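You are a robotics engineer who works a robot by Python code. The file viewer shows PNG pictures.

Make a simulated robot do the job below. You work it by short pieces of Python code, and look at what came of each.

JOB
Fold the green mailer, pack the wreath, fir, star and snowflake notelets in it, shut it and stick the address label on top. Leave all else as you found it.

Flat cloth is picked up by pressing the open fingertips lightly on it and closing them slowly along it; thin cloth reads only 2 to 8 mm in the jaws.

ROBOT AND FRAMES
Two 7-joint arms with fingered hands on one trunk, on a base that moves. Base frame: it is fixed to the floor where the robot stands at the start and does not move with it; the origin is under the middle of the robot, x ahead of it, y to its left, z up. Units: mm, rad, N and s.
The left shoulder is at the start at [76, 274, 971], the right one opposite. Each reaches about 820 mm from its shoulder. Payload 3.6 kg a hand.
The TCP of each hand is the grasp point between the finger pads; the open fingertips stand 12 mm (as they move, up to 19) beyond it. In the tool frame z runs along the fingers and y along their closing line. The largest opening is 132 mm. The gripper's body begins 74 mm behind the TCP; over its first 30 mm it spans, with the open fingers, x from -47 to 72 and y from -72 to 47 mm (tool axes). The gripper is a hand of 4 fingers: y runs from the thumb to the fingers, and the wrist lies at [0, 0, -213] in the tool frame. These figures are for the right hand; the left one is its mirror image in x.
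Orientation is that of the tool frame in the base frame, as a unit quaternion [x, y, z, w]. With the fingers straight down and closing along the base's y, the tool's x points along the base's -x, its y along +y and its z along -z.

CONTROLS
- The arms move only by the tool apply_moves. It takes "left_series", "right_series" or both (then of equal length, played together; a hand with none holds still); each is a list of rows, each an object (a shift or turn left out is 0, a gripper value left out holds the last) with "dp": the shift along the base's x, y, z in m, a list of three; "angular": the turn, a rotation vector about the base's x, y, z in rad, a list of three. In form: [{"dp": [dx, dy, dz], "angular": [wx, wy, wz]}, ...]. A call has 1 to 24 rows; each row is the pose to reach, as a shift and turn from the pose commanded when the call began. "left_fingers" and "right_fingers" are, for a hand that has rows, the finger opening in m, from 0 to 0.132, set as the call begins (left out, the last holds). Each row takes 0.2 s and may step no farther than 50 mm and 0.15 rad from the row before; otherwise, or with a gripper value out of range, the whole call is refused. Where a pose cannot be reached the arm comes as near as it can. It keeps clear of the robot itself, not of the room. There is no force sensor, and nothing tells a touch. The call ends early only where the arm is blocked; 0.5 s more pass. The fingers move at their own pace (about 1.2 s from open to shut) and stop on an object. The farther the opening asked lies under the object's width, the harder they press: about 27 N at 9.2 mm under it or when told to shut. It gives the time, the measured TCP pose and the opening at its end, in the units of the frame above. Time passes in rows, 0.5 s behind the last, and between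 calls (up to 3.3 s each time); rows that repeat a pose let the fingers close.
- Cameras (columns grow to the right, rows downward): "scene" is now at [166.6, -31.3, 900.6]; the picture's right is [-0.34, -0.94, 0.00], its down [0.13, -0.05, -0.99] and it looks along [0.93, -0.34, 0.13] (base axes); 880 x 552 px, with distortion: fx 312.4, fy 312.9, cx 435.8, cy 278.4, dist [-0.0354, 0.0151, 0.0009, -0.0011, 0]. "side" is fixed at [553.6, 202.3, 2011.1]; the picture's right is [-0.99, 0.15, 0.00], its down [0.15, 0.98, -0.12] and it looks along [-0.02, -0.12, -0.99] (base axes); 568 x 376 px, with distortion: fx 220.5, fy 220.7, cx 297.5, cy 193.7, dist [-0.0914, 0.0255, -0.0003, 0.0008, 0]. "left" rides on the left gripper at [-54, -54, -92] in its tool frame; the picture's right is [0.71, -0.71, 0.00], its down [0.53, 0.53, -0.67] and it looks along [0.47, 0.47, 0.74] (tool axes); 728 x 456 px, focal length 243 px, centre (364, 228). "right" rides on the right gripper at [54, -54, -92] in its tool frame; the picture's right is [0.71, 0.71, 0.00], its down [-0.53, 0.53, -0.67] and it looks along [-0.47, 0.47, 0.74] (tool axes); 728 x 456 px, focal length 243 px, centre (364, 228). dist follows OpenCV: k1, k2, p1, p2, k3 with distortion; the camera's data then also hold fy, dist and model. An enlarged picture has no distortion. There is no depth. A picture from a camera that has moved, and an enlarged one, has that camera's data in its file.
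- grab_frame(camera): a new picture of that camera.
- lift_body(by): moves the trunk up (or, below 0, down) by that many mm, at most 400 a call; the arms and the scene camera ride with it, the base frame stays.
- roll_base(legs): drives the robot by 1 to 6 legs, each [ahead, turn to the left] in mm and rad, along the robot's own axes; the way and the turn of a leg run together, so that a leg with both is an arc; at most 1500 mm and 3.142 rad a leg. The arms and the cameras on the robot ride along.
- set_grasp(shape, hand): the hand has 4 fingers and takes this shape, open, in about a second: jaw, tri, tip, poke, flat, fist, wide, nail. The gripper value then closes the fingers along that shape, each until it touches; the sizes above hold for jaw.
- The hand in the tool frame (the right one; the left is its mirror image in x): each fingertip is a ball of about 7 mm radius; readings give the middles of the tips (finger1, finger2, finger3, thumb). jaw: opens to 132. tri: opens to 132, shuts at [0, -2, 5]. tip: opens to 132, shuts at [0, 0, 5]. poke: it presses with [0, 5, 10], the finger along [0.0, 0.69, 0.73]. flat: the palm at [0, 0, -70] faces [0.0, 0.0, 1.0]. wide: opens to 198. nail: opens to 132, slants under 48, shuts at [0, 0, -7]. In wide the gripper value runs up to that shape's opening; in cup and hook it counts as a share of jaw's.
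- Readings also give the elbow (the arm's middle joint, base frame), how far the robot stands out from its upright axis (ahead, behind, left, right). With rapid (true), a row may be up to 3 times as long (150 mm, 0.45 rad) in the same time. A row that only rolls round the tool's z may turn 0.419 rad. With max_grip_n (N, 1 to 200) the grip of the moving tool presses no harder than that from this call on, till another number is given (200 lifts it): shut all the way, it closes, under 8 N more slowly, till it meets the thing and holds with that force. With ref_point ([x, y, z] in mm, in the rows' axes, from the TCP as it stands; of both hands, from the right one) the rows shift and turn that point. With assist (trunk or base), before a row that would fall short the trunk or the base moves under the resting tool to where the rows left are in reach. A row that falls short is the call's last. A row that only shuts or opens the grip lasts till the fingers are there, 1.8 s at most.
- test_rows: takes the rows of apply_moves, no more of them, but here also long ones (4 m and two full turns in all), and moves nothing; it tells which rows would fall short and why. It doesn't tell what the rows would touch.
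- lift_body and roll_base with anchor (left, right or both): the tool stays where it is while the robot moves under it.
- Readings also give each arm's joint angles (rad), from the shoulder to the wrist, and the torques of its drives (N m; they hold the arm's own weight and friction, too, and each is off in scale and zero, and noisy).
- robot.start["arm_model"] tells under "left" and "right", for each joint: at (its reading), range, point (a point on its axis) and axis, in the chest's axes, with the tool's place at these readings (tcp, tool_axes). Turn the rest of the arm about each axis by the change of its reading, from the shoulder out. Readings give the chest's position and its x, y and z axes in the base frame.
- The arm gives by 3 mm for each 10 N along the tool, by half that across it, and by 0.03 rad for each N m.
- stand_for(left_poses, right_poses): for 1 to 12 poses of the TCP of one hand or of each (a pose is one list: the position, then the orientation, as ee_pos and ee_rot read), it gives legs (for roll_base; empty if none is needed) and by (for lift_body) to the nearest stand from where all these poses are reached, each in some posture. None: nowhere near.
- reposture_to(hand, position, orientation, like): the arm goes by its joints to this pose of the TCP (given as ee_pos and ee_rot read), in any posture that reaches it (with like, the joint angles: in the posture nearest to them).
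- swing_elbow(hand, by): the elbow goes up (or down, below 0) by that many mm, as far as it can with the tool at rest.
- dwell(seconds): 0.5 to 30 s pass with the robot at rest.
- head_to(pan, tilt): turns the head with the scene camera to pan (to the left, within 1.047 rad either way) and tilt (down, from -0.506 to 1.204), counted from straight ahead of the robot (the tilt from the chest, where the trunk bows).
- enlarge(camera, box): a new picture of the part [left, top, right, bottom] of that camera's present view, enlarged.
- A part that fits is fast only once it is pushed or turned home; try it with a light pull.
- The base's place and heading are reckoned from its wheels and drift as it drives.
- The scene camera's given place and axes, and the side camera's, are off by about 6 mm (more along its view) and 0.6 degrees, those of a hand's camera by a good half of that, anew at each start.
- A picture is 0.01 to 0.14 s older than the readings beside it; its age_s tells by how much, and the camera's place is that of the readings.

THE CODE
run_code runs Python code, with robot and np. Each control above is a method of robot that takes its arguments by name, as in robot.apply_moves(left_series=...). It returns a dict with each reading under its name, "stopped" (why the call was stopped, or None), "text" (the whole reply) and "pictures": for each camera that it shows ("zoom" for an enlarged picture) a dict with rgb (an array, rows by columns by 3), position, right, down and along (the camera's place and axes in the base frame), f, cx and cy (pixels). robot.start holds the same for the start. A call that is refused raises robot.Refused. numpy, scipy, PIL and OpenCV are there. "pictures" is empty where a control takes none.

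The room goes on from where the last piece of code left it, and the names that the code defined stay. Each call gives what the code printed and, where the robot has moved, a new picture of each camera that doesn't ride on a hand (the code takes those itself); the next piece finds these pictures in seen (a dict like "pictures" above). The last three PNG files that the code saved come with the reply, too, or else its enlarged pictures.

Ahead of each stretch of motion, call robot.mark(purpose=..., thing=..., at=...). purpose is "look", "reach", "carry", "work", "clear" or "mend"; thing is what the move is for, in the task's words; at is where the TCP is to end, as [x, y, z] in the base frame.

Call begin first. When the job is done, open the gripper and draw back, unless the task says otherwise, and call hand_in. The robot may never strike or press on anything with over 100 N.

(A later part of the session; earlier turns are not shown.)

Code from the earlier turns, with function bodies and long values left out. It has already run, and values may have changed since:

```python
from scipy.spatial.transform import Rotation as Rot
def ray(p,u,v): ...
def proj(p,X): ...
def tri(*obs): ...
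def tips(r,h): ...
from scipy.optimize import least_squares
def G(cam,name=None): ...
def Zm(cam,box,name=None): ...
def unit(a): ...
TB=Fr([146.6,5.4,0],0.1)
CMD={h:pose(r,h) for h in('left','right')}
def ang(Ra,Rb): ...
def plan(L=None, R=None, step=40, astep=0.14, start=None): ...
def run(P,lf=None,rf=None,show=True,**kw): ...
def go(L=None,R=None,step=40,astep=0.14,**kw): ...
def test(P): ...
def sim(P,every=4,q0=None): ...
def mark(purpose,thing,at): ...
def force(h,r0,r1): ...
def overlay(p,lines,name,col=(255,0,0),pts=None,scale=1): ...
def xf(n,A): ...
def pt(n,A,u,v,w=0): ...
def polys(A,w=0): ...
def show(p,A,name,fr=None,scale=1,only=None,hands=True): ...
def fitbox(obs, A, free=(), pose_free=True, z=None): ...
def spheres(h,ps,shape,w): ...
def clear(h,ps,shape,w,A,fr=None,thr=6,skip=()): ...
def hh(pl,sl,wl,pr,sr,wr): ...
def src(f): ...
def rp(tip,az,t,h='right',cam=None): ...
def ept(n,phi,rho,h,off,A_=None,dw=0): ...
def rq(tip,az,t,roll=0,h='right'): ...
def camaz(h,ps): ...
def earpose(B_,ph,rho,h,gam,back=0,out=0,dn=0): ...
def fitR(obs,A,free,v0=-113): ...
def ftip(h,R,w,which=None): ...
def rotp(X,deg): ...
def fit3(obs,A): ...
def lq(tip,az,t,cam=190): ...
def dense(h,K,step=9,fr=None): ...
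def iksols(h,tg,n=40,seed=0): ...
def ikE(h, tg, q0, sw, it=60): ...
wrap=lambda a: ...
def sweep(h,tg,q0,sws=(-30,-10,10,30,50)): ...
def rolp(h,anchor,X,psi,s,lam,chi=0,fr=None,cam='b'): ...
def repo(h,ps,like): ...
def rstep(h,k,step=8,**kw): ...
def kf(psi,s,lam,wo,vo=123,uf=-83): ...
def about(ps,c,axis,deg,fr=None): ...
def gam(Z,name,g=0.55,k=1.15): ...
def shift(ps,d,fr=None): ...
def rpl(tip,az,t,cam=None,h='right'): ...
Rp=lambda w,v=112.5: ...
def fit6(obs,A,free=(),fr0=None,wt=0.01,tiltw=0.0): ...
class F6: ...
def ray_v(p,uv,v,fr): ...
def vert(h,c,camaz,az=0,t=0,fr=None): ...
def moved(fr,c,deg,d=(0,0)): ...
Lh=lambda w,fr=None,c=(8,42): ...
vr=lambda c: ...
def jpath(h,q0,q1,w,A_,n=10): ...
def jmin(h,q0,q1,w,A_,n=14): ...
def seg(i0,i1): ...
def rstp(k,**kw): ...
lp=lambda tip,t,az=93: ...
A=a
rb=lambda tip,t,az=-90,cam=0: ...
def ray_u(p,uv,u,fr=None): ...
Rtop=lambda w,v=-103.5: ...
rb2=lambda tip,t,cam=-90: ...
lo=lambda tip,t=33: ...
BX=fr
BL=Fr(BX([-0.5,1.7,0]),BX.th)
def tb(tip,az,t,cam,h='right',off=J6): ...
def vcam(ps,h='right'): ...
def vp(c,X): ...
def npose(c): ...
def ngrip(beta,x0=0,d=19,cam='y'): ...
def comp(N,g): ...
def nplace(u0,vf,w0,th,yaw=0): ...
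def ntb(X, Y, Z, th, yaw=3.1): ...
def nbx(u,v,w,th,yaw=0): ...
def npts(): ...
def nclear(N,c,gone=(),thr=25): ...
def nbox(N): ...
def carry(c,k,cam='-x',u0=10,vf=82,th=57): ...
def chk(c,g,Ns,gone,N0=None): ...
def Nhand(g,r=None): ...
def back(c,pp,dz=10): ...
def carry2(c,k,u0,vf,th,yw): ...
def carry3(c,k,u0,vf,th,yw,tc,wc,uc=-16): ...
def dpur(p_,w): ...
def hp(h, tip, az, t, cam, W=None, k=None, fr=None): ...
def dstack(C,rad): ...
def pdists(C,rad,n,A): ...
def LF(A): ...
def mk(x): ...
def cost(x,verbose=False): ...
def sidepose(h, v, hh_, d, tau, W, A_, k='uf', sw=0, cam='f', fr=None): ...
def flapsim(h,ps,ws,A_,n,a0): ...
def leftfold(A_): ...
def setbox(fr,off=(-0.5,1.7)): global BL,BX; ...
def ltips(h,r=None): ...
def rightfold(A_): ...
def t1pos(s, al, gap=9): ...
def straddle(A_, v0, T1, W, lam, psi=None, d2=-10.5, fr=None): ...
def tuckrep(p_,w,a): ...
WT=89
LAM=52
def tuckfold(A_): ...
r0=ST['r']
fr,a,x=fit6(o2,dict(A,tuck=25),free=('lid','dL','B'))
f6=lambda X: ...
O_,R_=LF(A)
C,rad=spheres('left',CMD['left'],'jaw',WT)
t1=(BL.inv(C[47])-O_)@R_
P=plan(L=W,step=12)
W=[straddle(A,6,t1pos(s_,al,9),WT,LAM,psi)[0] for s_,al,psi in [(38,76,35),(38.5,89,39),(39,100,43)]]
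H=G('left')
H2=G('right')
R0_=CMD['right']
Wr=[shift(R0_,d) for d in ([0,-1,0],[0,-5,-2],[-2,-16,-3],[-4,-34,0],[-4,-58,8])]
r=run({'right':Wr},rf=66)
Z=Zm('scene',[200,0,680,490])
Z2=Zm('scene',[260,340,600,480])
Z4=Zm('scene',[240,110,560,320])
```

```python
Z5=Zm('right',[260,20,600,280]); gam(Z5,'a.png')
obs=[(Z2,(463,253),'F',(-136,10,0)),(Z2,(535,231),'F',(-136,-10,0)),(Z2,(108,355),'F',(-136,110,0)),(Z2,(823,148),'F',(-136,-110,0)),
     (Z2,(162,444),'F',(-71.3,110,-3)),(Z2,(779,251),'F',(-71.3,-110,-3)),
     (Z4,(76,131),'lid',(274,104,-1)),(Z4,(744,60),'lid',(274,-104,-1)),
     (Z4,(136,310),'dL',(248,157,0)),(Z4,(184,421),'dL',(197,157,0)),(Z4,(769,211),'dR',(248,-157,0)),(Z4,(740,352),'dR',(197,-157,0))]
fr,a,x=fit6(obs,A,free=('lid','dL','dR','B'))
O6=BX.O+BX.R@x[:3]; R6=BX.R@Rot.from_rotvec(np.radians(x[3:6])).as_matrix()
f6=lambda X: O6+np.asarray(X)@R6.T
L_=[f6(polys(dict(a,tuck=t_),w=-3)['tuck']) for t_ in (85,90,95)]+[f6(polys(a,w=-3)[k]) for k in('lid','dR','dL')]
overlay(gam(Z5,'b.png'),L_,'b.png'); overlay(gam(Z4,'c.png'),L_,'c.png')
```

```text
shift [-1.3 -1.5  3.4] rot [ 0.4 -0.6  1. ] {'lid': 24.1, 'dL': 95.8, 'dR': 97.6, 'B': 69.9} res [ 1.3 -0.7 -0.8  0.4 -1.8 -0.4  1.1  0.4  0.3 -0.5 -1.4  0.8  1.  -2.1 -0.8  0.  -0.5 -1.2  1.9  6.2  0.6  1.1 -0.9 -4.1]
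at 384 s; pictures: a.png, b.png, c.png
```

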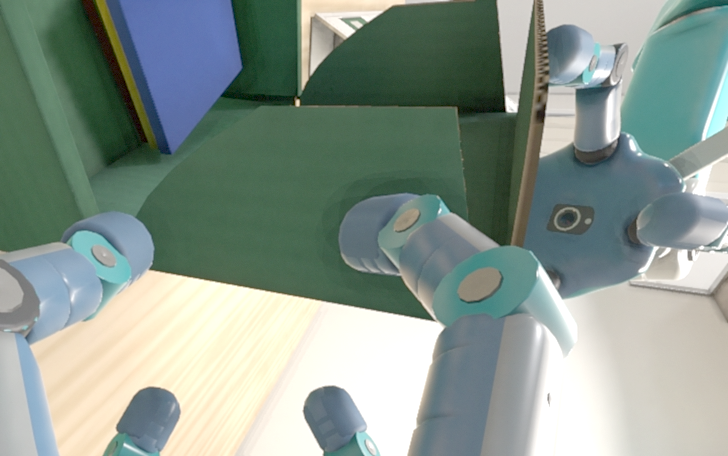

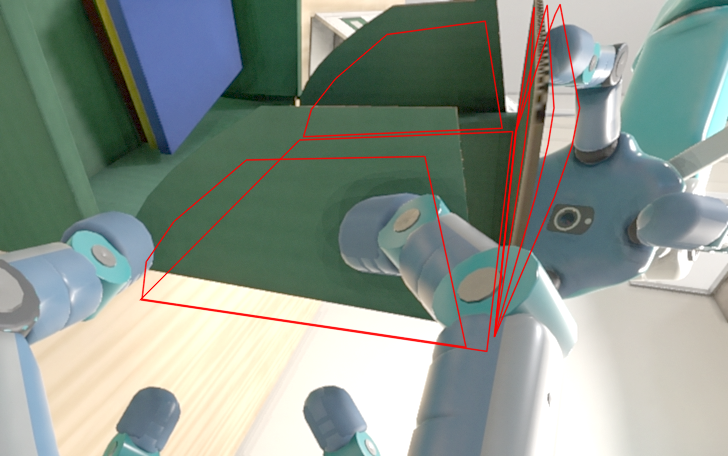

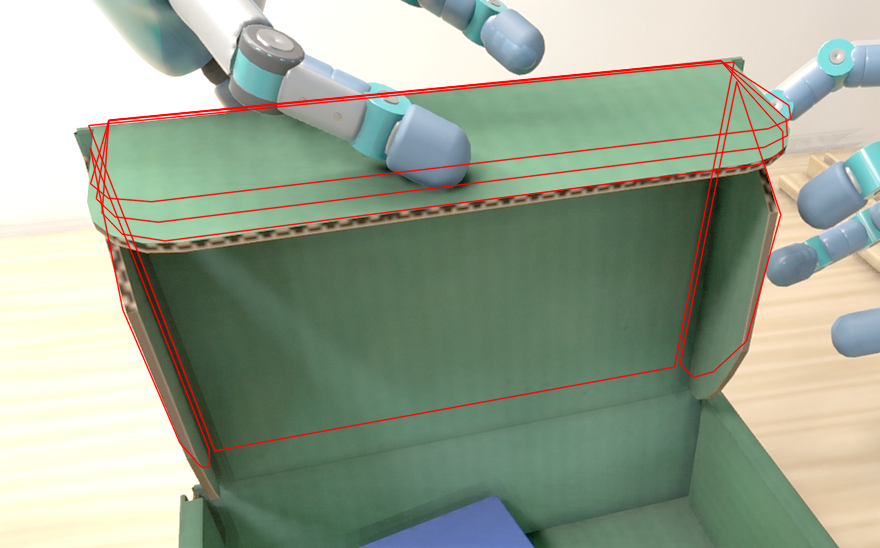

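```python
obs2=obs+[(Z5,(458,107),'dR',(248,-157,-3)),(Z5,(260,106),'dR',(197,-157,-3)),(Z5,(301,104),'dL',(139,102,0)),(Z5,(400,5),'dL',(197,157,0)),(Z5,(504,111),'dL',(267,102,0)),
  (Z4,(219,497),'dL',(139,104,0)),(Z4,(706,399),'dR',(139,-104,0))]
fr,a,x=fit6(obs2,A,free=('lid','dL','dR','B'),tiltw=0.5)
O6=BX.O+BX.R@x[:3]; R6=BX.R@Rot.from_rotvec(np.radians(x[3:6])).as_matrix()
f6=lambda X: O6+np.asarray(X)@R6.T
L_=[f6(polys(dict(a,tuck=t_),w=-3)['tuck']) for t_ in (90,95,100)]+[f6(polys(a,w=-3)[k]) for k in('lid','dR','dL')]
overlay(gam(Z5,'b.png'),L_,'b.png'); overlay(gam(Z4,'c.png'),L_,'c.png')
O_,R_=LF(a); print((((tips(r,'left')-O6)@R6)-O_)@R_)
for k,s in(('dL',1),('dR',-1)):
    X,e=tri((Z4,*{'dL':(184,421),'dR':(740,352)}[k]),(Z5,*{'dL':(400,5),'dR':(260,106)}[k])); print(k,(((X-O6)@R6)-O_)@R_,e)
X,e=tri((Z4,776,213),(Z5,458,107)); print((((X-O6)@R6)-O_)@R_,e)
```

```text
shift [-1.5 -1.7  0.8] rot [0.4 0.5 1.1] {'lid': -2.3, 'dL': 99.1, 'dR': 104.0, 'B': 90.7} res [ 1.3 -1.  -1.   0.1 -0.9 -0.7  0.2  0.1  1.2  0.6 -1.4  1.5 -0.2  0.8  2.5  1.9  0.2 -2.3  3.1 10.8  0.4 -0.6  1.4 -0.2  1.5  1.9  3.3 -1.7 -0.  -0.1 -0.6 -2.2  0.9  4.6 -0.7 -3.7 -5.4 -1.5]
[[181.9 -35.2   9.9]
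 [137.8 -36.6 -46.5]
 [ 92.5   8.  -11.5]
 [137.4   9.6  44.3]]
dL [65.1 92.2 48.8] [4.5, 4.5]
dR [ 57.6 -87.9  49.3] [1.3, 1.3]
[110.5 -88.5  52.9] [0.3, 0.3]
at 384 s; pictures: b.png, c.png
```

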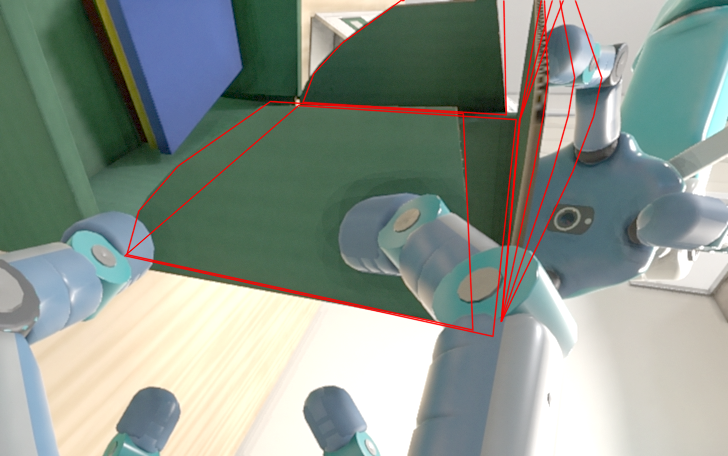

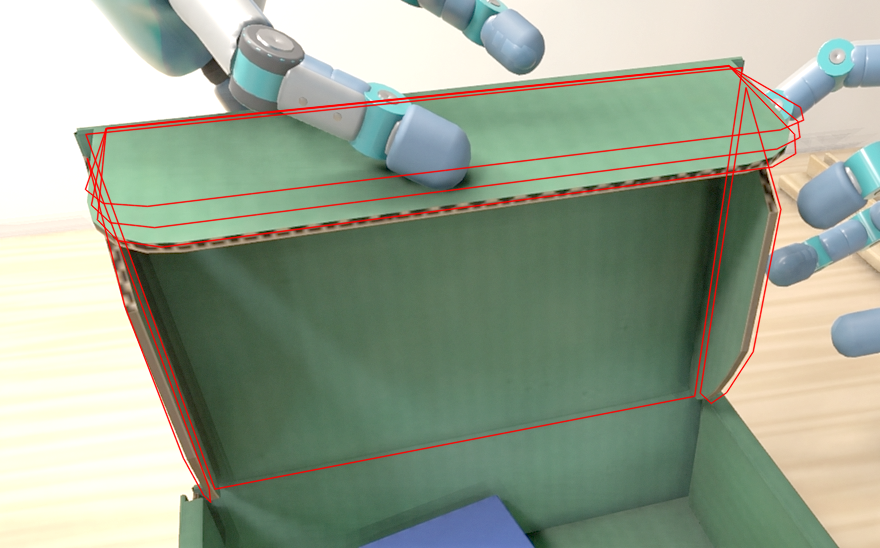

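```python
setbox(fr,(-0.3,0.8)); A.update(B=87,lid=3.5,tuck=98,dL=99,dR=104)
print(ltips('left'))
L0=CMD['left']; A0=dict(A); HNG=pt('lid',A,136.3,0,-1.5); print(HNG)
def closing(deg,dh,dd=0,base=None):
    O_,R_=LF(A0); p_=shift(base or L0,R_@[dh,0,dd],BL); return about(p_,HNG,[0,1,0],-deg)
seq=[(d,-5*min(1,d/40)) for d in np.linspace(6,48,8)]
ps=[closing(*s) for s in seq]
full=ps+[closing(d,-5) for d in (54,60,64,68,72)]
for p_,d in zip(full,[s[0] for s in seq]+[54,60,64,68,72]):
    a=dict(A,lid=A0['lid']+d,tuck=98+6*min(1,d/40)); print(round(d),tuckrep(p_,WT,a),'tip',pt('tuck',a,333,0,-3)[[0,2]].round(),clear('right',CMD['right'],'jaw',66,a,thr=12))
test({'left':full}); sim({'left':full},every=2)
```

```text
box TB [344.4 -54.9 802.8] yaw 4.1
[[182.3 -37.6   5.1]
 [135.7 -38.7 -49.3]
 [ 92.3   6.2 -12.2]
 [139.7   7.5  41.5]]
[74.7  0.  63.4]
6 ['tuck: th11 -3, th8 5', 'lid: f311 5, f38 13'] tip [  1. 185.] []
12 ['tuck: th11 -3, th8 5', 'lid: f311 5, f38 13'] tip [-11. 175.] []
18 ['tuck: th11 -4, th8 5', 'lid: f311 5, f38 13'] tip [-22. 165.] ['dR:f111 11']
24 ['tuck: th11 -4, th8 4', 'lid: f311 5, f38 13'] tip [-31. 154.] []
30 ['tuck: th11 -4, th8 4', 'lid: f311 5, f38 13'] tip [-40. 141.] []
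36 ['tuck: th11 -4, th8 4', 'lid: f311 5, f38 13'] tip [-46. 128.] []
42 ['tuck: th11 -4, th8 4', 'lid: f311 5, f38 13'] tip [-52. 115.] []
48 ['tuck: th11 -4, th8 4', 'lid: f311 5, f38 13'] tip [-57. 101.] []
54 ['tuck: th11 -4, th8 4', 'lid: f311 5, f38 13'] tip [-60.  88.] []
60 ['tuck: th11 -4, th8 4', 'lid: f311 5, f38 13'] tip [-62.  73.] []
64 ['tuck: th11 -4, th8 4', 'lid: f311 5, f38 13', 'F: th10 13, th8 16'] tip [-62.  64.] []
68 ['tuck: th11 -4, th8 4', 'lid: f311 5, f38 13', 'F: th10 3, th8 6'] tip [-62.  54.] []
72 ['tuck: th11 -4, th8 4', 'lid: f311 5, f38 13', 'F: th9 -6, th8 -4'] tip [-61.  45.] []
every row is in reach
left fingertips at the last pose, as now bent (base frame): [[408.0, -68.0, 914.0], [469.0, -58.0, 952.0], [491.0, -9.0, 905.0], [431.0, -18.0, 867.0]]
l 0 tcp [ 410.3  -61.4 1002.6] e 0.0 [1.29, 0.58, -1.35, 1.51, 2.36, -0.79, 0.25] elb [ 339.5  360.  1164.6] wr [ 474.8  109.7 1111.6]
l 2 tcp [382.7 -63.4 996.3] e 0.1 [1.36, 0.65, -1.48, 1.75, 2.16, -0.54, 0.35] elb [ 340.1  373.4 1192.2] wr [ 423.   106.  1118.9]
l 4 tcp [357.3 -65.3 984.5] e 0.0 [1.61, 0.65, -1.81, 1.94, 1.83, -0.15, 0.65] elb [ 347.4  351.9 1259.7] wr [ 371.   102.2 1115.3]
l 6 tcp [335.  -66.9 968. ] e 0.0 [2.08, 0.33, -2.34, 2.07, 2.25, 0.52, 0.44] elb [ 326.4  221.9 1363. ] wr [ 320.9   98.6 1101.3]
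l 8 tcp [315.7 -68.3 948.2] e 0.1 [2.16, 0.1, -2.43, 2.15, 2.55, 0.84, 0.17] elb [ 305.4  151.9 1360.2] wr [ 274.1   95.2 1078.2]
l 10 tcp [303.1 -69.2 928.9] e 0.0 [2.16, -0.07, -2.45, 2.18, 2.74, 1.07, -0.01] elb [ 291.5  108.8 1335.9] wr [ 239.5   92.7 1051.7]
l 12 tcp [295.5 -69.7 912. ] e 0.0 [2.13, -0.19, -2.47, 2.17, 2.86, 1.24, -0.13] elb [ 281.2   82.2 1308.1] wr [ 215.4   91.  1026.4]
at 384 s; pictures: scene, side
```

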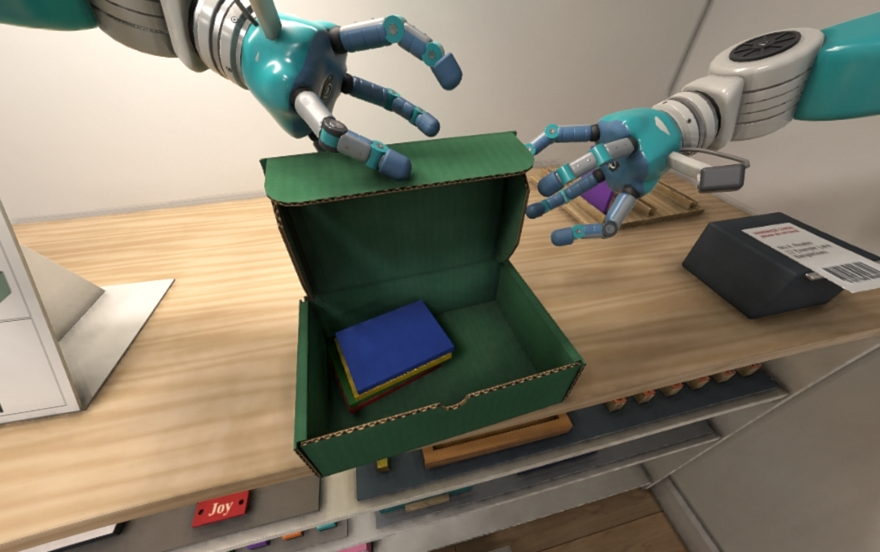

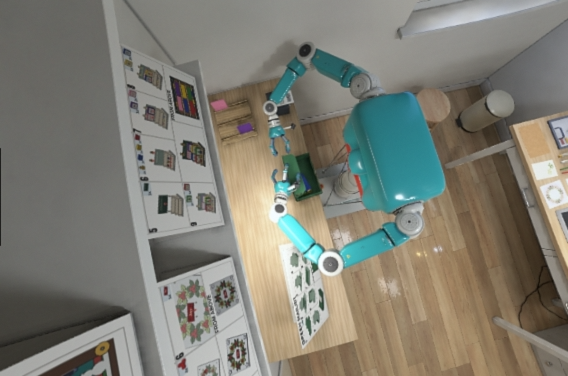

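```python
T1b=BL.inv(spheres('left',L0,'jaw',WT)[0][47])
def closing(deg,dh,dd=1.5,yw=0):
    O_,R_=LF(A0); p_=about(L0,T1b,R_[:,2],yw); p_=shift(p_,R_@[dh,0,dd],BL); return about(p_,HNG,[0,1,0],-deg)
ds=[4,10,16,22,28,34,40,46]
ps=[closing(d,-5*min(1,d/40),1.5,10*d/46) for d in ds]
full=ps+[closing(d,-5,1.5,10) for d in (53,60,64,68)]
for p_,d in list(zip(full,ds+[53,60,64,68]))[6:]:
    a=dict(A,lid=A0['lid']+d,tuck=104); print(round(d),tuckrep(p_,WT,a),TB.inv(p_[0]+p_[1]@[0,0,-213]))
test({'left':full})
mark('work','lid of the mailer',full[-1][0])
r=run({'left':ps})
A.update(lid=A0['lid']+46,tuck=104)
print(ltips('left'),force('left',r0,r),r['left_fingertips'])
Z=Zm('scene',[240,160,640,490]); show(gam(Z,'a.png'),A,'a.png',only=['dR','dL','lid','tuck','F']); H=G('left'); show(gam(H,'b.png'),A,'b.png',only=['lid','tuck','F']); H2=G('right'); show(gam(H2,'c.png'),A,'c.png',only=['lid','tuck','dR'])
```

```text
40 ['tuck: th11 -4, th8 2', 'lid: f311 3, th2 11'] [ 342.2  113.7 1085.4]
46 ['tuck: th11 -4, th8 1', 'lid: f311 3, th2 10'] [ 322.2  114.  1075. ]
53 ['tuck: th11 -4, th8 1', 'lid: f311 3, th2 10'] [ 297.5  112.2 1063.1]
60 ['tuck: th11 -4, th8 1', 'lid: f311 3, th2 10'] [ 274.3  110.5 1048.3]
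64 ['tuck: th11 -4, th8 1', 'lid: f311 3, th2 10', 'F: th10 11, th8 13'] [ 262.   109.6 1038.7]
68 ['tuck: th11 -4, th8 1', 'lid: f311 3, th2 10', 'F: th10 2, th8 3'] [ 250.3  108.8 1028.1]
every row is in reach
left fingertips at the last pose, as now bent (base frame): [[404.0, -60.0, 927.0], [467.0, -58.0, 961.0], [494.0, -16.0, 909.0], [431.0, -18.0, 875.0]]
L tcp [-22.3 -11.9 162.2] err [-1.6 -1.1  2. ] aerr 0.004 w 89.3 q [1.87, 0.46, -2.22, 2.07, 2.13, 0.47, 0.2] elb [ 350.2  279.8 1313.1]
   tau [9.79, 6.03, 1.15, -3.44, 0.0, 0.2, 0.1]
R tcp [  69.3 -139.3  136.8] err [0.3 1.5 0.7] aerr 0.003 w 65.3 q [0.73, 1.14, -1.06, 1.69, 2.52, -0.83, -0.76] elb [ 199.4 -535.3 1126.3]
   tau [13.13, 7.86, 6.93, 1.13, 0.63, 0.06, -0.1]
t 386.3 chest [152.0, 4.6, 1211.8] stopped None
[[184.2 -31.4   4.8]
 [138.8 -40.  -50. ]
 [ 88.2  -3.2 -13.1]
 [133.5   4.7  40.2]] [-3.   1.8  7.3] [[-50.7, 0.1, 5.6], [-0.3, 51.0, 5.1], [50.9, -0.5, 5.5], [0.6, -49.8, 6.1]]
at 386 s; pictures: scene, side, a.png, b.png, c.png
```

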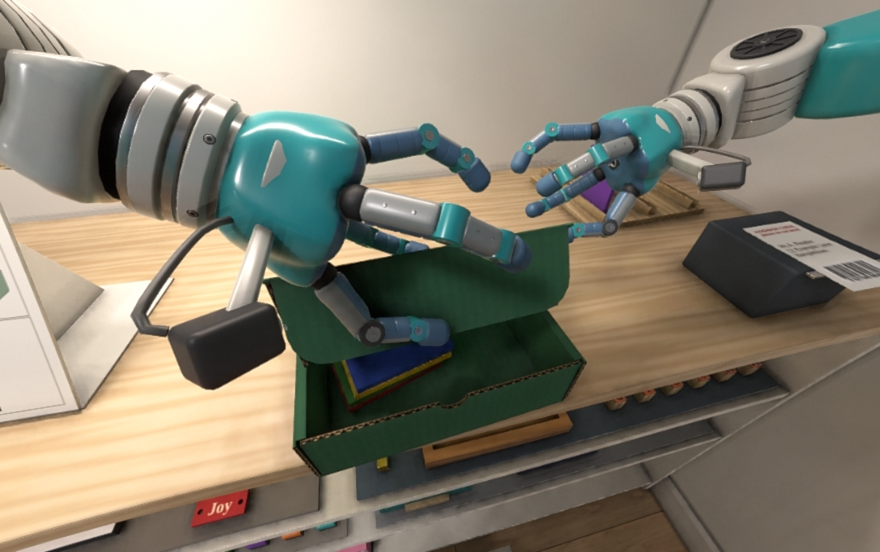

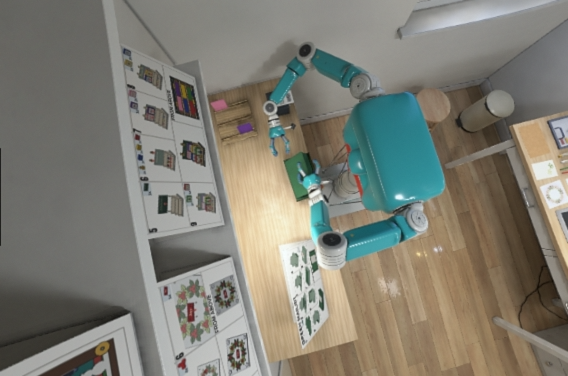

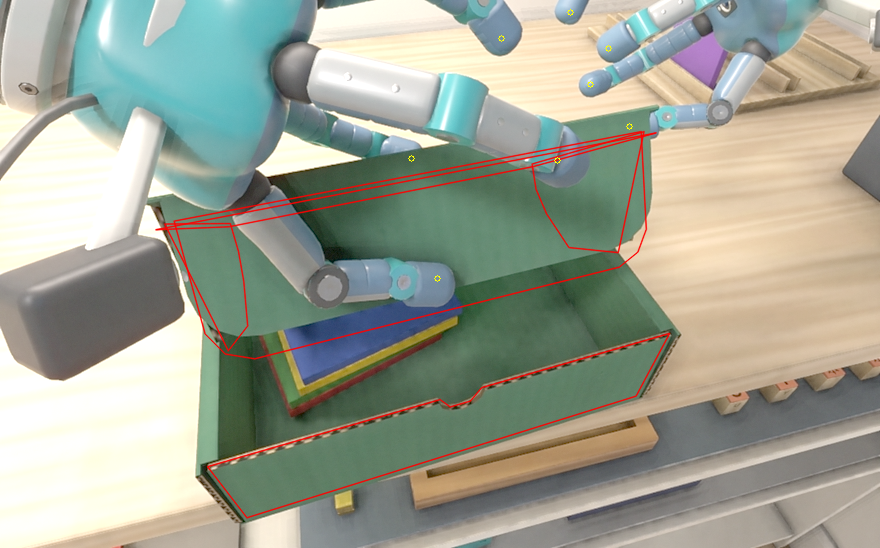

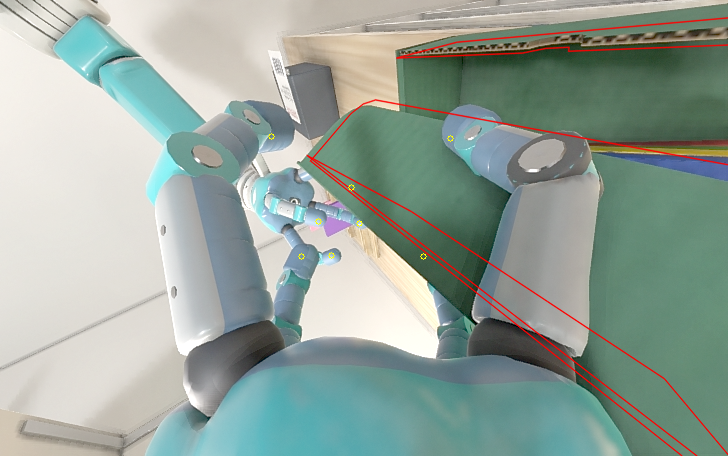

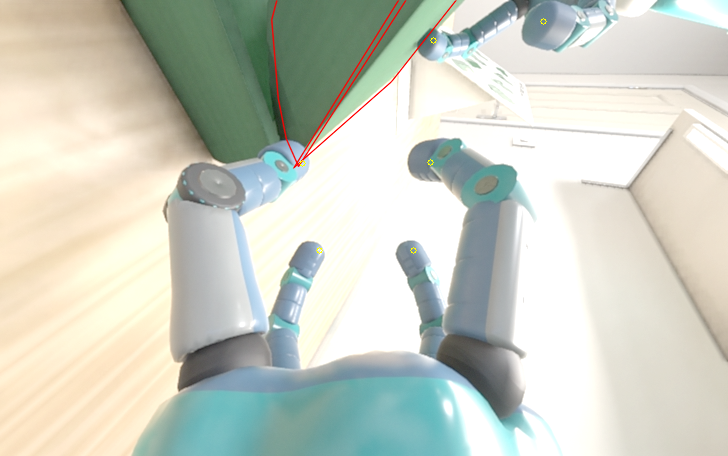

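```python
def linefit(obs,lines,A,free,fr=None):
    fr=fr or BX
    def f(x):
        a=dict(A); a.update(zip(free,x)); o=[]
        for p,uv,n,X in obs:
            Xw=fr(pt(n,a,*X)); o+=list((proj(p,Xw)-uv)*np.linalg.norm(p['position']-Xw)/p['f'])
        for p,uv,n,X1,X2 in lines:
            o_,d=ray(p,*uv); P1,P2=fr(pt(n,a,*X1)),fr(pt(n,a,*X2)); nn=unit(np.cross(d,P2-P1)); o.append((P1-o_)@nn)
        return np.r_[o,(x-[A[k] for k in free])*0.05]
    s=least_squares(f,[A[k] for k in free]); a=dict(A); a.update({k:round(float(v),1) for k,v in zip(free,s.x)}); print({k:a[k] for k in free},s.fun[:-len(free)]); return a
TE=((333,80,-3),(333,-80,-3))
a=linefit([(Z,(149,200),'lid',(274,104,-2)),(Z,(657,106),'lid',(274,-104,-2)),(H,(298,162),'lid',(274,-104,-2))],
  [(Z,(250,337),'tuck',*TE),(Z,(500,277),'tuck',*TE),(Z,(608,249),'tuck',*TE),(H,(362,107),'tuck',*TE),(H,(440,119),'tuck',*TE),(H,(680,162),'tuck',*TE)],A,('lid','tuck','B'))
O_,R_=LF(a); print((BL.inv(tips(r,'left'))-O_)@R_); R,t=xf('tuck',a); print('thumb on tuck',(BL.inv(tips(r,'left'))[3]-t)@R-[273,0,0],'tip',pt('tuck',a,333,0,-3))
Z6=Zm('right',[130,0,480,200]); gam(Z6,'a.png')
```

```text
{'lid': 43.9, 'tuck': 107.1, 'B': 88.6} [-3.   0.5  0.3  0.6 -0.7  2.9  1.9  1.6  2.4  1.2 -1.6 -3.3]
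[[182.  -31.4  16.3]
 [140.6 -40.  -41.4]
 [ 87.5  -3.2  -8.2]
 [129.    4.7  48.1]]
thumb on tuck [49.7  4.7 -8.8] tip [-51.1   0.  113.3]
at 386 s; pictures: a.png
```

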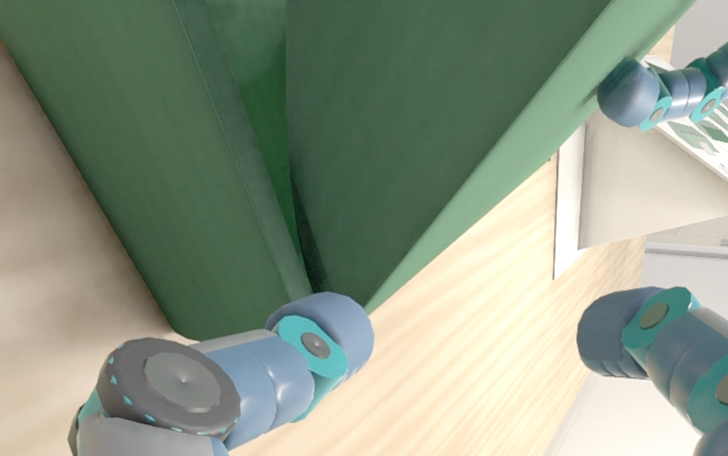

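```python
from scipy.optimize import brentq
A.update(a); L1=CMD['left']; C1=BL.inv(spheres('left',L1,'jaw',WT)[0]); T1c=C1[47]
def entry(T1uw,theta,d2,A_=None,base=None):
    a=dict(A_ or A); a['lid']=theta+90-a['B']; O_,R_=LF(a); tgt=np.array([T1uw[0],T1c[1],T1uw[1]])
    mkp=lambda rho: shift(about(L1,T1c,[0,1,0],-rho),tgt-T1c,BL)
    g_=lambda rho: ((BL.inv(spheres('left',mkp(rho),'jaw',WT)[0][35])-O_)@R_)[2]-d2
    rho=brentq(g_,-40,45); return mkp(rho),rho,a
def t1box(theta,s_,al,A_=None):
    a=dict(A_ or A,tuck=al); a['lid']=theta+90-a['B']; return pt('tuck',a,273+s_,0,-8.8)[[0,2]]
ST1=[(49,48,107),(55,46,106),(60,43.5,105),(64.5,41,104.5),(68,39,104)]
E1=[]
for th,s_,al in ST1:
    T=t1box(th,s_,al)+[1.8,-1.5]; p_,rho,a=entry(T,th,-5); a['tuck']=al; E1.append(p_)
    print(th,'T1',T.round(),'rho %.1f'%rho,'tip',pt('tuck',a,333,0,-3)[[0,2]].round(),tuckrep(p_,WT,a),TB.inv(p_[0]+p_[1]@[0,0,-213]))
E2=[]
for th,T,al in [(73,(-72,79),100),(79,(-76,80),96),(85,(-79,80),94),(90,(-80,79),93)]:
    p_,rho,a=entry(T,th,-4); a['tuck']=al; E2.append(p_)
    print(th,'rho %.1f'%rho,'tip',pt('tuck',a,333,0,-3)[[0,2]].round(),tuckrep(p_,WT,a),BL.inv(spheres('left',p_,'jaw',WT)[0][35]),TB.inv(p_[0]+p_[1]@[0,0,-213]))
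test({'left':E1+E2}); sim({'left':E1+E2},every=2)
```

```text
49 T1 [-55. 111.] rho -1.6 tip [-56.  99.] ['tuck: th11 -4, th8 1', 'lid: f311 -5, f38 3'] [ 322.   114.  1061.6]
55 T1 [-59.  99.] rho 2.6 tip [-60.  86.] ['tuck: th11 -4, th8 1', 'lid: f311 -6, f38 3'] [ 306.5  112.9 1053. ]
60 T1 [-62.  90.] rho 5.3 tip [-62.  74.] ['tuck: th11 -4, th8 1', 'lid: f311 -5, th1 3'] [ 296.6  112.1 1045.3]
64.5 T1 [-64.  82.] rho 7.5 tip [-63.  64.] ['tuck: th11 -4, th2 1', 'lid: f311 -6, th2 2', 'F: th10 12, th8 15'] [ 289.2  111.6 1038. ]
68 T1 [-65.  76.] rho 9.1 tip [-64.  55.] ['tuck: th11 -4, th2 -0', 'lid: f311 -6, th2 1', 'F: th10 5, th8 8'] [ 283.6  111.2 1032.2]
73 rho 1.2 tip [-67.  44.] ['tuck: th11 2, th3 3', 'lid: f311 -6, f38 1', 'F: th10 9, th8 12'] [-1.  -2.2 88.7] [ 297.4  112.2 1031.8]
79 rho -5.7 tip [-68.  30.] ['tuck: th11 5, th6 7', 'lid: f311 -6, f38 -1', 'F: th11 10, th8 14'] [-4.3 -2.2 81. ] [ 311.2  113.2 1027.2]
85 rho -12.1 tip [-66.  15.] ['tuck: th11 7, th8 12', 'lid: f311 -6, f38 -2', 'F: th11 11, th8 16'] [-7.7 -2.2 73. ] [ 323.9  114.1 1020.2]
90 rho -17.0 tip [-62.   3.] ['tuck: th11 14, th8 19', 'lid: f310 -7, f38 -4', 'F: th11 10, th8 15'] [-9.5 -2.2 66. ] [ 334.3  114.9 1012.6]
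every row is in reach
left fingertips at the last pose, as now bent (base frame): [[427.0, -56.0, 944.0], [498.0, -53.0, 931.0], [485.0, -18.0, 869.0], [415.0, -22.0, 882.0]]
l 0 tcp [321.3 -67.5 950. ] e 0.0 [1.81, 0.45, -2.22, 2.03, 2.09, 0.45, 0.22] elb [ 350.8  281.3 1295.9] wr [ 322.1  113.9 1061.6]
l 2 tcp [309.4 -68.3 932.9] e 0.0 [1.86, 0.34, -2.31, 2.07, 2.27, 0.64, 0.01] elb [ 349.1  244.2 1297.5] wr [ 296.7  112.1 1045.3]
l 4 tcp [304.  -68.7 920. ] e 0.0 [1.85, 0.27, -2.35, 2.07, 2.34, 0.74, -0.1] elb [ 348.3  226.6 1289.6] wr [ 283.7  111.1 1032.2]
l 6 tcp [302.6 -68.8 916.9] e 0.1 [1.72, 0.41, -2.23, 1.99, 2.05, 0.47, 0.24] elb [ 355.7  276.7 1261.9] wr [ 311.2  113.1 1027.3]
l 8 tcp [304.6 -68.7 908.7] e 0.0 [1.54, 0.5, -2.07, 1.9, 1.52, 0.25, 0.79] elb [ 353.6  319.5 1216.3] wr [ 334.3  114.8 1012.6]
at 386 s; pictures: scene, side
```

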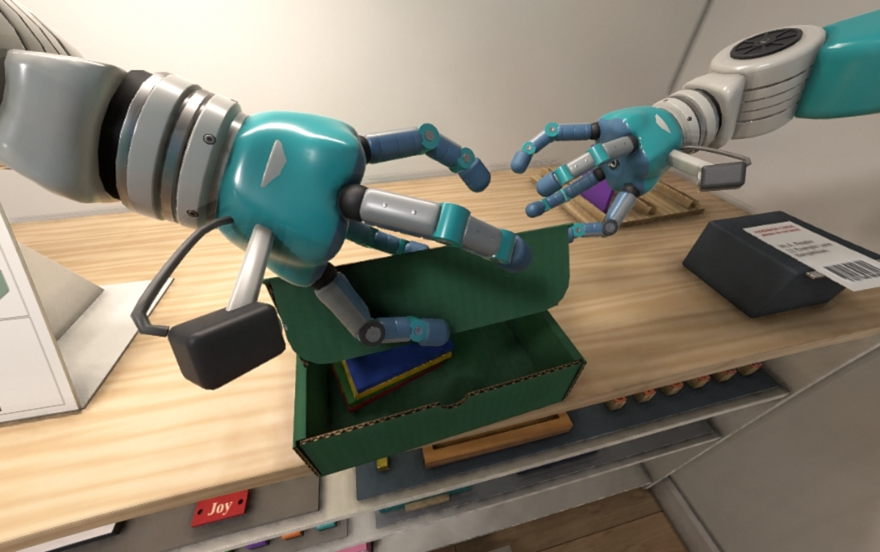

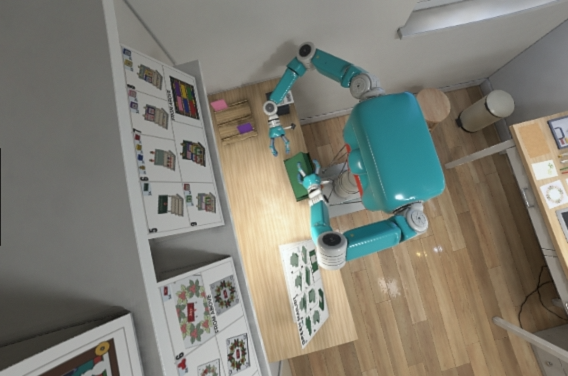

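```python
NRM=LF(A)[1][:,2]
def entry(T1uw,theta,d2,yw=0,A_=None):
    a=dict(A_ or A); a['lid']=theta+90-a['B']; O_,R_=LF(a); tgt=np.array([T1uw[0],T1c[1],T1uw[1]]); Lb=about(L1,T1c,NRM,yw)
    mkp=lambda rho: shift(about(Lb,T1c,[0,1,0],-rho),tgt-T1c,BL)
    g_=lambda rho: ((BL.inv(spheres('left',mkp(rho),'jaw',WT)[0][35])-O_)@R_)[2]-d2
    rho=brentq(g_,-40,45); return mkp(rho),rho,a
E1=[]
for (th,s_,al),yw in zip(ST1,(-2,-4,-6,-7,-7)):
    T=t1box(th,s_,al)+[1.8,-1.5]; p_,rho,a=entry(T,th,-5,yw); a['tuck']=al; E1.append(p_)
    print(th,'rho %.1f'%rho,tuckrep(p_,WT,a),TB.inv(p_[0]+p_[1]@[0,0,-213]))
mark('work','lid of the mailer',E1[-1][0])
r=run({'left':E1[:3]})
A.update(lid=60+90-A['B'],tuck=105)
print(ltips('left'),force('left',r0,r),r['left_fingertips'])
Z=Zm('scene',[240,230,640,490]); show(gam(Z,'a.png'),A,'a.png',only=['lid','tuck','F']); H=G('left'); show(gam(H,'b.png'),A,'b.png',only=['lid','tuck','F']); gam(Z,'c.png');
```

```text
49 rho -1.6 ['tuck: th11 -4, th8 1', 'lid: f311 -5, f38 3'] [ 318.5  110.7 1065.9]
55 rho 2.7 ['tuck: th11 -4, th8 2', 'lid: f311 -6, f38 3'] [ 298.8  106.1 1060.9]
60 rho 5.5 ['tuck: th11 -4, th8 3', 'lid: f311 -5, f38 3'] [ 284.6  101.7 1056.4]
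64.5 rho 7.7 ['tuck: th11 -4, th8 3', 'lid: f311 -6, f38 3', 'F: th10 12, th8 16'] [ 274.8   99.3 1050.3]
68 rho 9.4 ['tuck: th11 -4, th8 3', 'lid: f311 -5, f38 3', 'F: th10 6, th8 9'] [ 268.8   98.8 1044. ]
L tcp [-35.1 -12.3 131.4] err [-0.6 -0.8  2.6] aerr 0.007 w 88.8 q [1.96, 0.26, -2.34, 2.12, 2.47, 0.7, -0.01] elb [ 338.2  210.2 1321.5]
   tau [8.79, 5.8, -0.17, -2.64, 0.47, -0.16, 0.32]
R tcp [  69.  -139.6  136.9] err [0.  1.2 0.8] aerr 0.004 w 65.3 q [0.73, 1.15, -1.06, 1.69, 2.52, -0.83, -0.76] elb [ 199.4 -535.3 1126.3]
   tau [12.83, 7.63, 6.94, 0.85, 0.67, 0.03, -0.09]
t 387.4 chest [151.7, 4.3, 1211.9] stopped None
[[172.4 -36.2  -0.9]
 [119.5 -40.6 -49. ]
 [ 79.8   1.1  -6.8]
 [132.4   7.4  44. ]] [-3.  -0.2  9.5] [[-50.7, 0.1, 5.6], [-0.3, 51.0, 5.1], [49.3, -0.4, 4.9], [-0.3, -54.5, 5.3]]
at 387 s; pictures: scene, side, a.png, b.png, c.png
```

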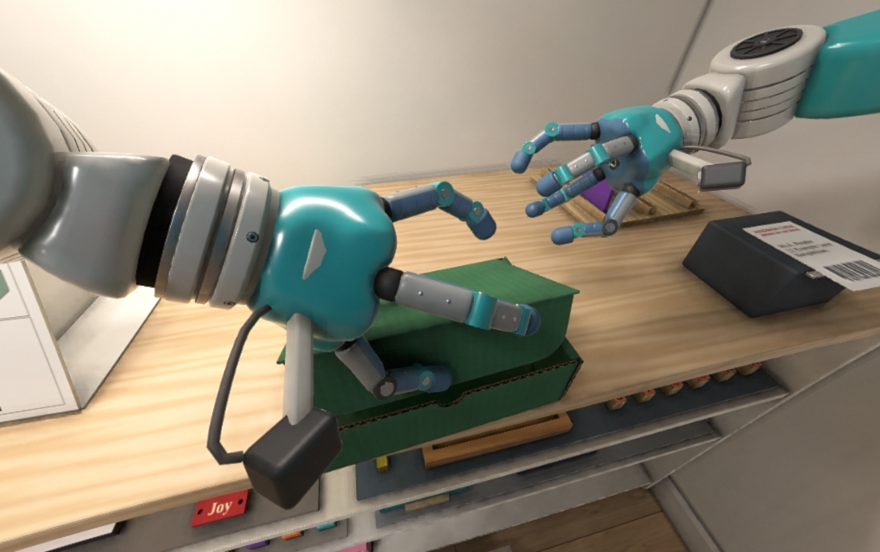

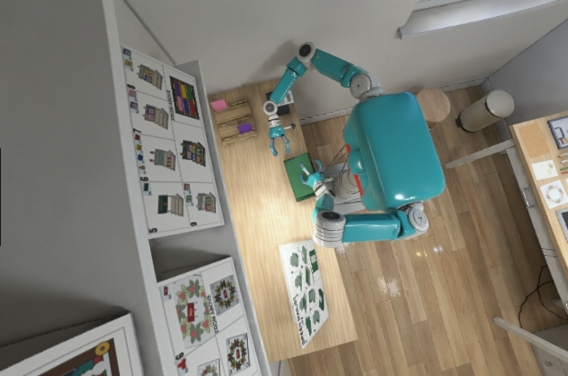

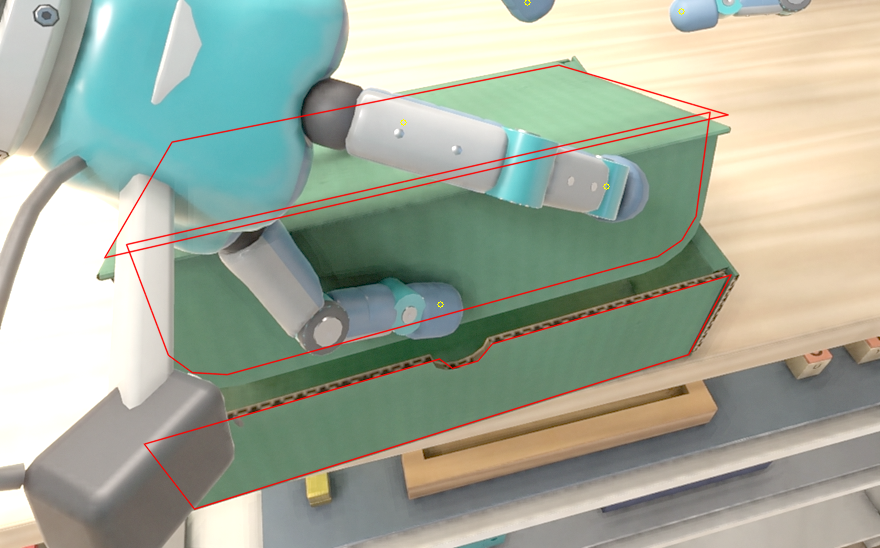

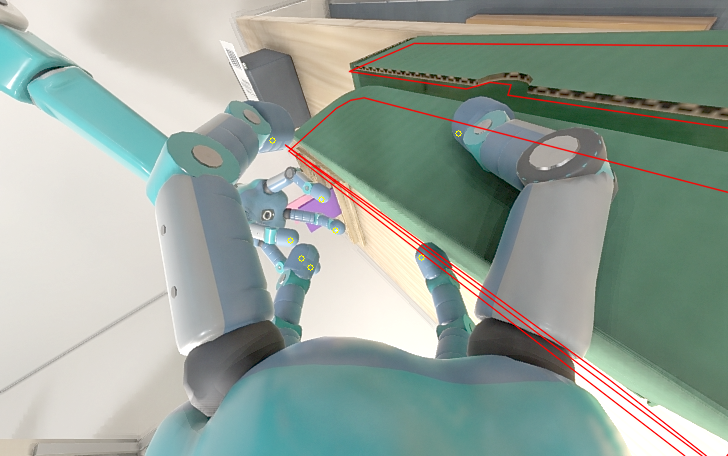

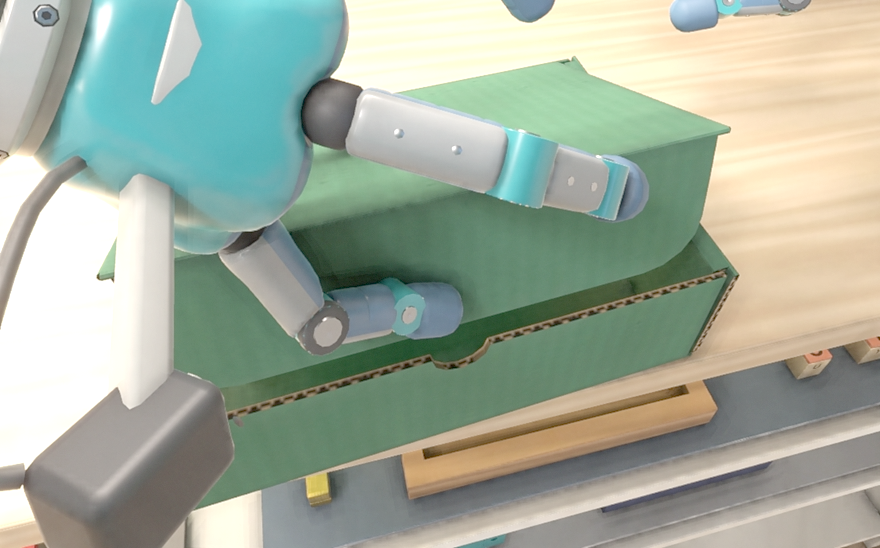

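```python
TEo=((333,80,-3),(333,-80,-3))
fr,a=fitbox([(Z,(430,354),'F',(-136,10,0)),(Z,(488,338),'F',(-136,-10,0)),(Z,(724,270),'F',(-136,-110,0)),(H,(354,72),'F',(-136,-110,0)),(H,(476,85),'F',(-136,-10,0)),(H,(531,93),'F',(-136,10,0))],A)
a=linefit([(Z,(98,277),'lid',(274,104,-2)),(Z,(730,130),'lid',(274,-104,-2))],
  [(Z,(225,389),'tuck',*TEo),(Z,(500,313),'tuck',*TEo),(Z,(640,274),'tuck',*TEo),(H,(373,85),'tuck',*TEo),(H,(450,99),'tuck',*TEo),(H,(700,149),'tuck',*TEo)],A,('lid','tuck','B'),fr)
print('tuck tip',pt('tuck',a,333,0,-3),'F top inner',pt('F',a,-136,0,0))
```

```text
res [-2.3  5.9 -4.8  5.8 -3.3  3.3 -0.8  0.7  0.   2.8 -8.8  0.7] shift [-0.9  6.3  0. ] dth 0.86 deg {}
{'lid': 64.0, 'tuck': 104.5, 'B': 88.6} [-6.6  2.9 -4.  -1.1  3.2  1.7  0.9 -2.7 -2.2 -0.6]
tuck tip [-63.3   0.   68.2] F top inner [-69.8   0.   63.2]
at 387 s; pictures: none, as the robot has not moved
```

```python
a=linefit([(Z,(98,277),'lid',(274,104,-2)),(Z,(730,130),'lid',(274,-104,-2))],
  [(Z,(225,389),'tuck',*TEo),(Z,(500,313),'tuck',*TEo),(Z,(640,274),'tuck',*TEo),(H,(373,85),'tuck',*TEo),(H,(450,99),'tuck',*TEo),(H,(700,149),'tuck',*TEo)],A,('lid','tuck','B'))
tp_=pt('tuck',a,333,0,-3); print('tuck tip',tp_)
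FE=((-136,100,0),(-136,-100,0))
af=linefit([],[(Z,(240,409),'F',*FE),(Z,(600,303),'F',*FE),(H,(420,81),'F',*FE),(H,(700,114),'F',*FE)],A,('F',)); print(pt('F',af,-136,0,0))
if tp_[0]>pt('F',af,-136,0,0)[0]+3:
    r=run({'left':E1[3:]})
    A.update(lid=70+90-A['B'],tuck=103)
    print(ltips('left'),force('left',r0,r),r['left_fingertips'])
    Z=Zm('scene',[240,230,640,490]); gam(Z,'a.png'); H=G('left'); gam(H,'b.png')
```

```text
{'lid': 66.1, 'tuck': 103.5, 'B': 87.4} [ 1.5 -0.1  0.9 -0.5  2.   1.8  1.8 -1.7 -2.1 -1.7]
tuck tip [-63.    0.   66.3]
{'F': 90.7} [ 1.4  2.4 -1.  -2.8]
[-69.    0.   63.2]
L tcp [-39.9 -11.2 119.4] err [-0.2  0.3  3.6] aerr 0.008 w 89.4 q [1.97, 0.18, -2.37, 2.13, 2.56, 0.82, -0.1] elb [ 335.5  188.2 1313.3]
   tau [7.76, 6.95, -0.33, -2.55, 0.29, -0.23, 0.4]
R tcp [  69.1 -139.5  136.8] err [0.1 1.3 0.7] aerr 0.004 w 65.3 q [0.73, 1.15, -1.06, 1.7, 2.52, -0.83, -0.76] elb [ 199.4 -535.3 1126.3]
   tau [12.92, 7.75, 6.89, 1.08, 0.69, 0.0, -0.12]
t 388.3 chest [151.9, 4.3, 1211.9] stopped None
[[169.9 -35.9 -14.6]
 [112.2 -39.6 -56.9]
 [ 74.6   4.4 -11.1]
 [134.6   7.1  29.5]] [-2.6 -2.   8.3] [[-50.7, 0.1, 5.6], [-0.3, 51.0, 5.1], [52.8, -0.2, 4.8], [-0.2, -49.7, 4.5]]
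at 388 s; pictures: scene, side, a.png, b.png
```

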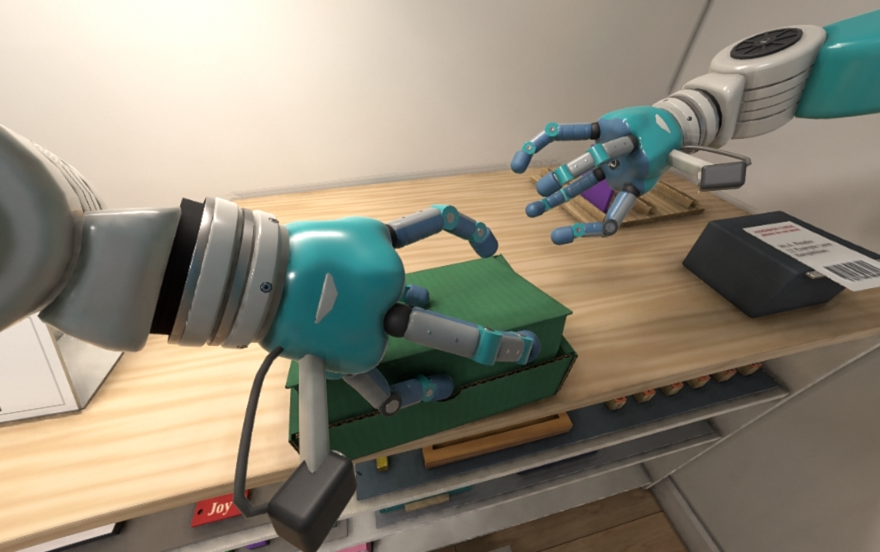

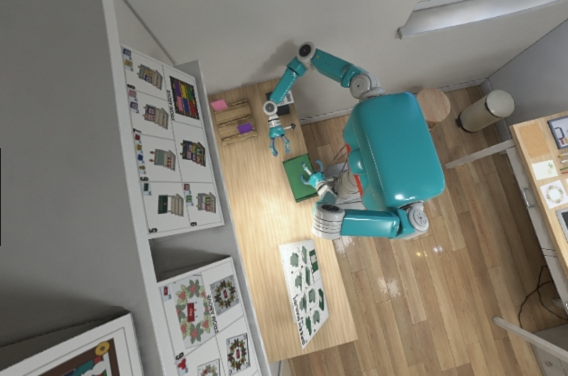

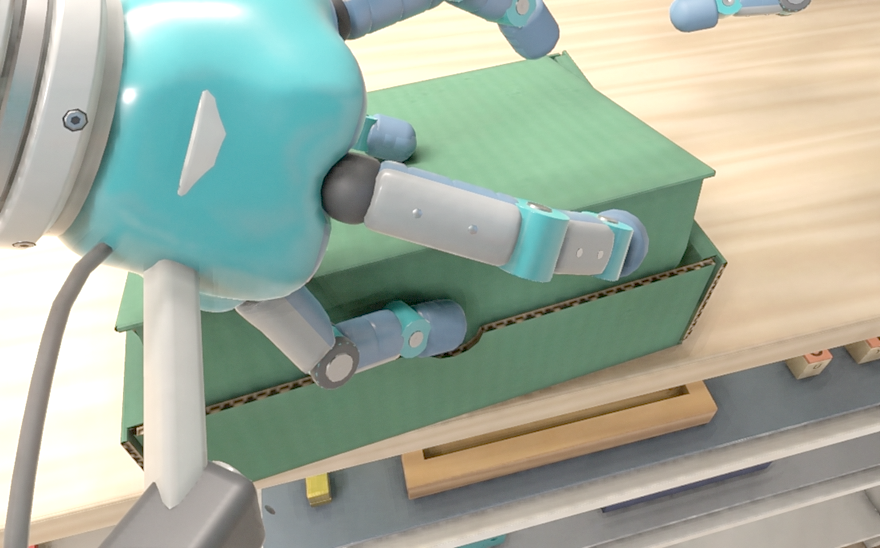

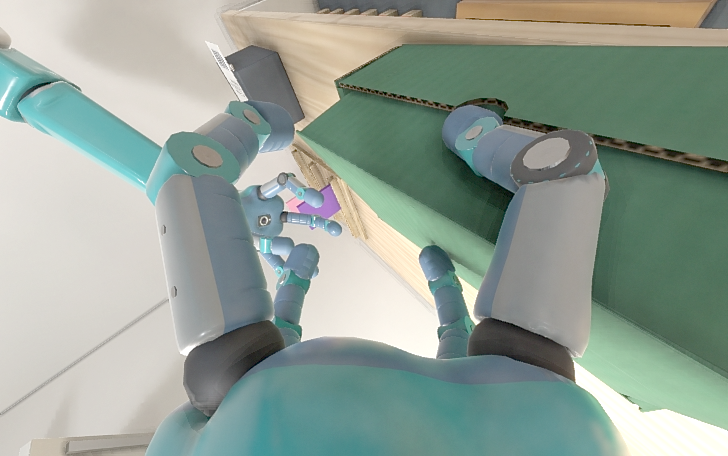

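```python
fr,a=fitbox([(Z,(715,258),'F',(-136,-110,0)),(Z,(681,344),'F',(-71.3,-110,-3)),(Z,(136,427),'F',(-136,110,0)),(Z,(481,326),'F',(-136,-10,0)),(Z,(116,329),'lid',(274,104,-2)),(Z,(714,174),'lid',(274,-104,-2)),(Z,(563,54),'B',(136,-110,0))],A,free=('lid','B'))
setbox(fr,(-0.5,1.2)); A.update(a)
print(ltips('left'),BL.inv(tips(r,'left')))
L1=CMD['left']; C1=BL.inv(spheres('left',L1,'jaw',WT)[0]); T1c=C1[47]; NRM=LF(A)[1][:,2]; print(T1c,C1[35])
E2=[]
for th,T,al,yw in [(73,(-71,77),100,2),(78,(-75,78),96,4),(83,(-78,79),94,6),(87.5,(-79,79),93,7),(91,(-80,78),93,7)]:
    p_,rho,a=entry(T,th,-6,yw); a['tuck']=al; E2.append(p_)
    print(th,'rho %.1f'%rho,'tip',pt('tuck',a,333,0,-3)[[0,2]].round(),tuckrep(p_,WT,a),BL.inv(spheres('left',p_,'jaw',WT)[0][35]),TB.inv(p_[0]+p_[1]@[0,0,-213]))
test({'left':E2})
```

```text
res [-0.5  0.5 -1.5  0.6  1.1 -0.2 -0.5  0.6  0.7 -0.1  0.5 -0.1 -0.8  0.4] shift [7.3 2.6 0. ] dth 0.53 deg {'lid': 73.3, 'B': 89.4}
box TB [351.5 -51.8 802.8] yaw 4.7
[[175.3 -38.1 -20.6]
 [115.7 -42.4 -60.1]
 [ 79.9   1.4 -12.8]
 [141.8   4.7  24.9]] [[-89.7 -38.1 133.9]
 [-21.1 -42.4 153.9]
 [ -1.    1.4  98.1]
 [-71.2   4.7  80.4]]
[-71.7   4.8  75.6] [-2.2  0.1 94.7]
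73 rho -4.8 tip [-68.  44.] ['tuck: th11 -0, th8 5', 'lid: f311 -5, f38 4', 'F: th10 7, th8 11'] [-0.3 -2.  90.3] [ 288.2  102.  1042.7]
78 rho -10.7 tip [-69.  32.] ['tuck: th11 3, th7 7', 'lid: f311 -5, f38 3', 'F: th10 8, th8 13'] [-3.5 -4.1 84.2] [ 305.3  104.7 1038.2]
83 rho -16.8 tip [-68.  20.] ['tuck: th10 5, th8 8', 'lid: f311 -5, f38 1', 'F: th11 10, th8 15'] [-6.6 -6.2 77.7] [ 323.2  107.4 1030.8]
87.5 rho -21.9 tip [-66.   9.] ['tuck: th11 9, th8 13', 'lid: f311 -5, f38 -0', 'F: th10 10, th8 15'] [-8.1 -7.3 71.5] [ 337.1  109.  1022.9]
91 rho -25.1 tip [-62.   1.] ['tuck: th11 14, th8 19', 'lid: f311 -5, f38 -1', 'F: th10 10, th8 14'] [-9.7 -7.3 66.6] [ 343.8  109.6 1017.3]
every row is in reach
left fingertips at the last pose, as now bent (base frame): [[432.0, -57.0, 942.0], [503.0, -56.0, 931.0], [494.0, -18.0, 868.0], [422.0, -20.0, 882.0]]
at 388 s; pictures: scene, side
```

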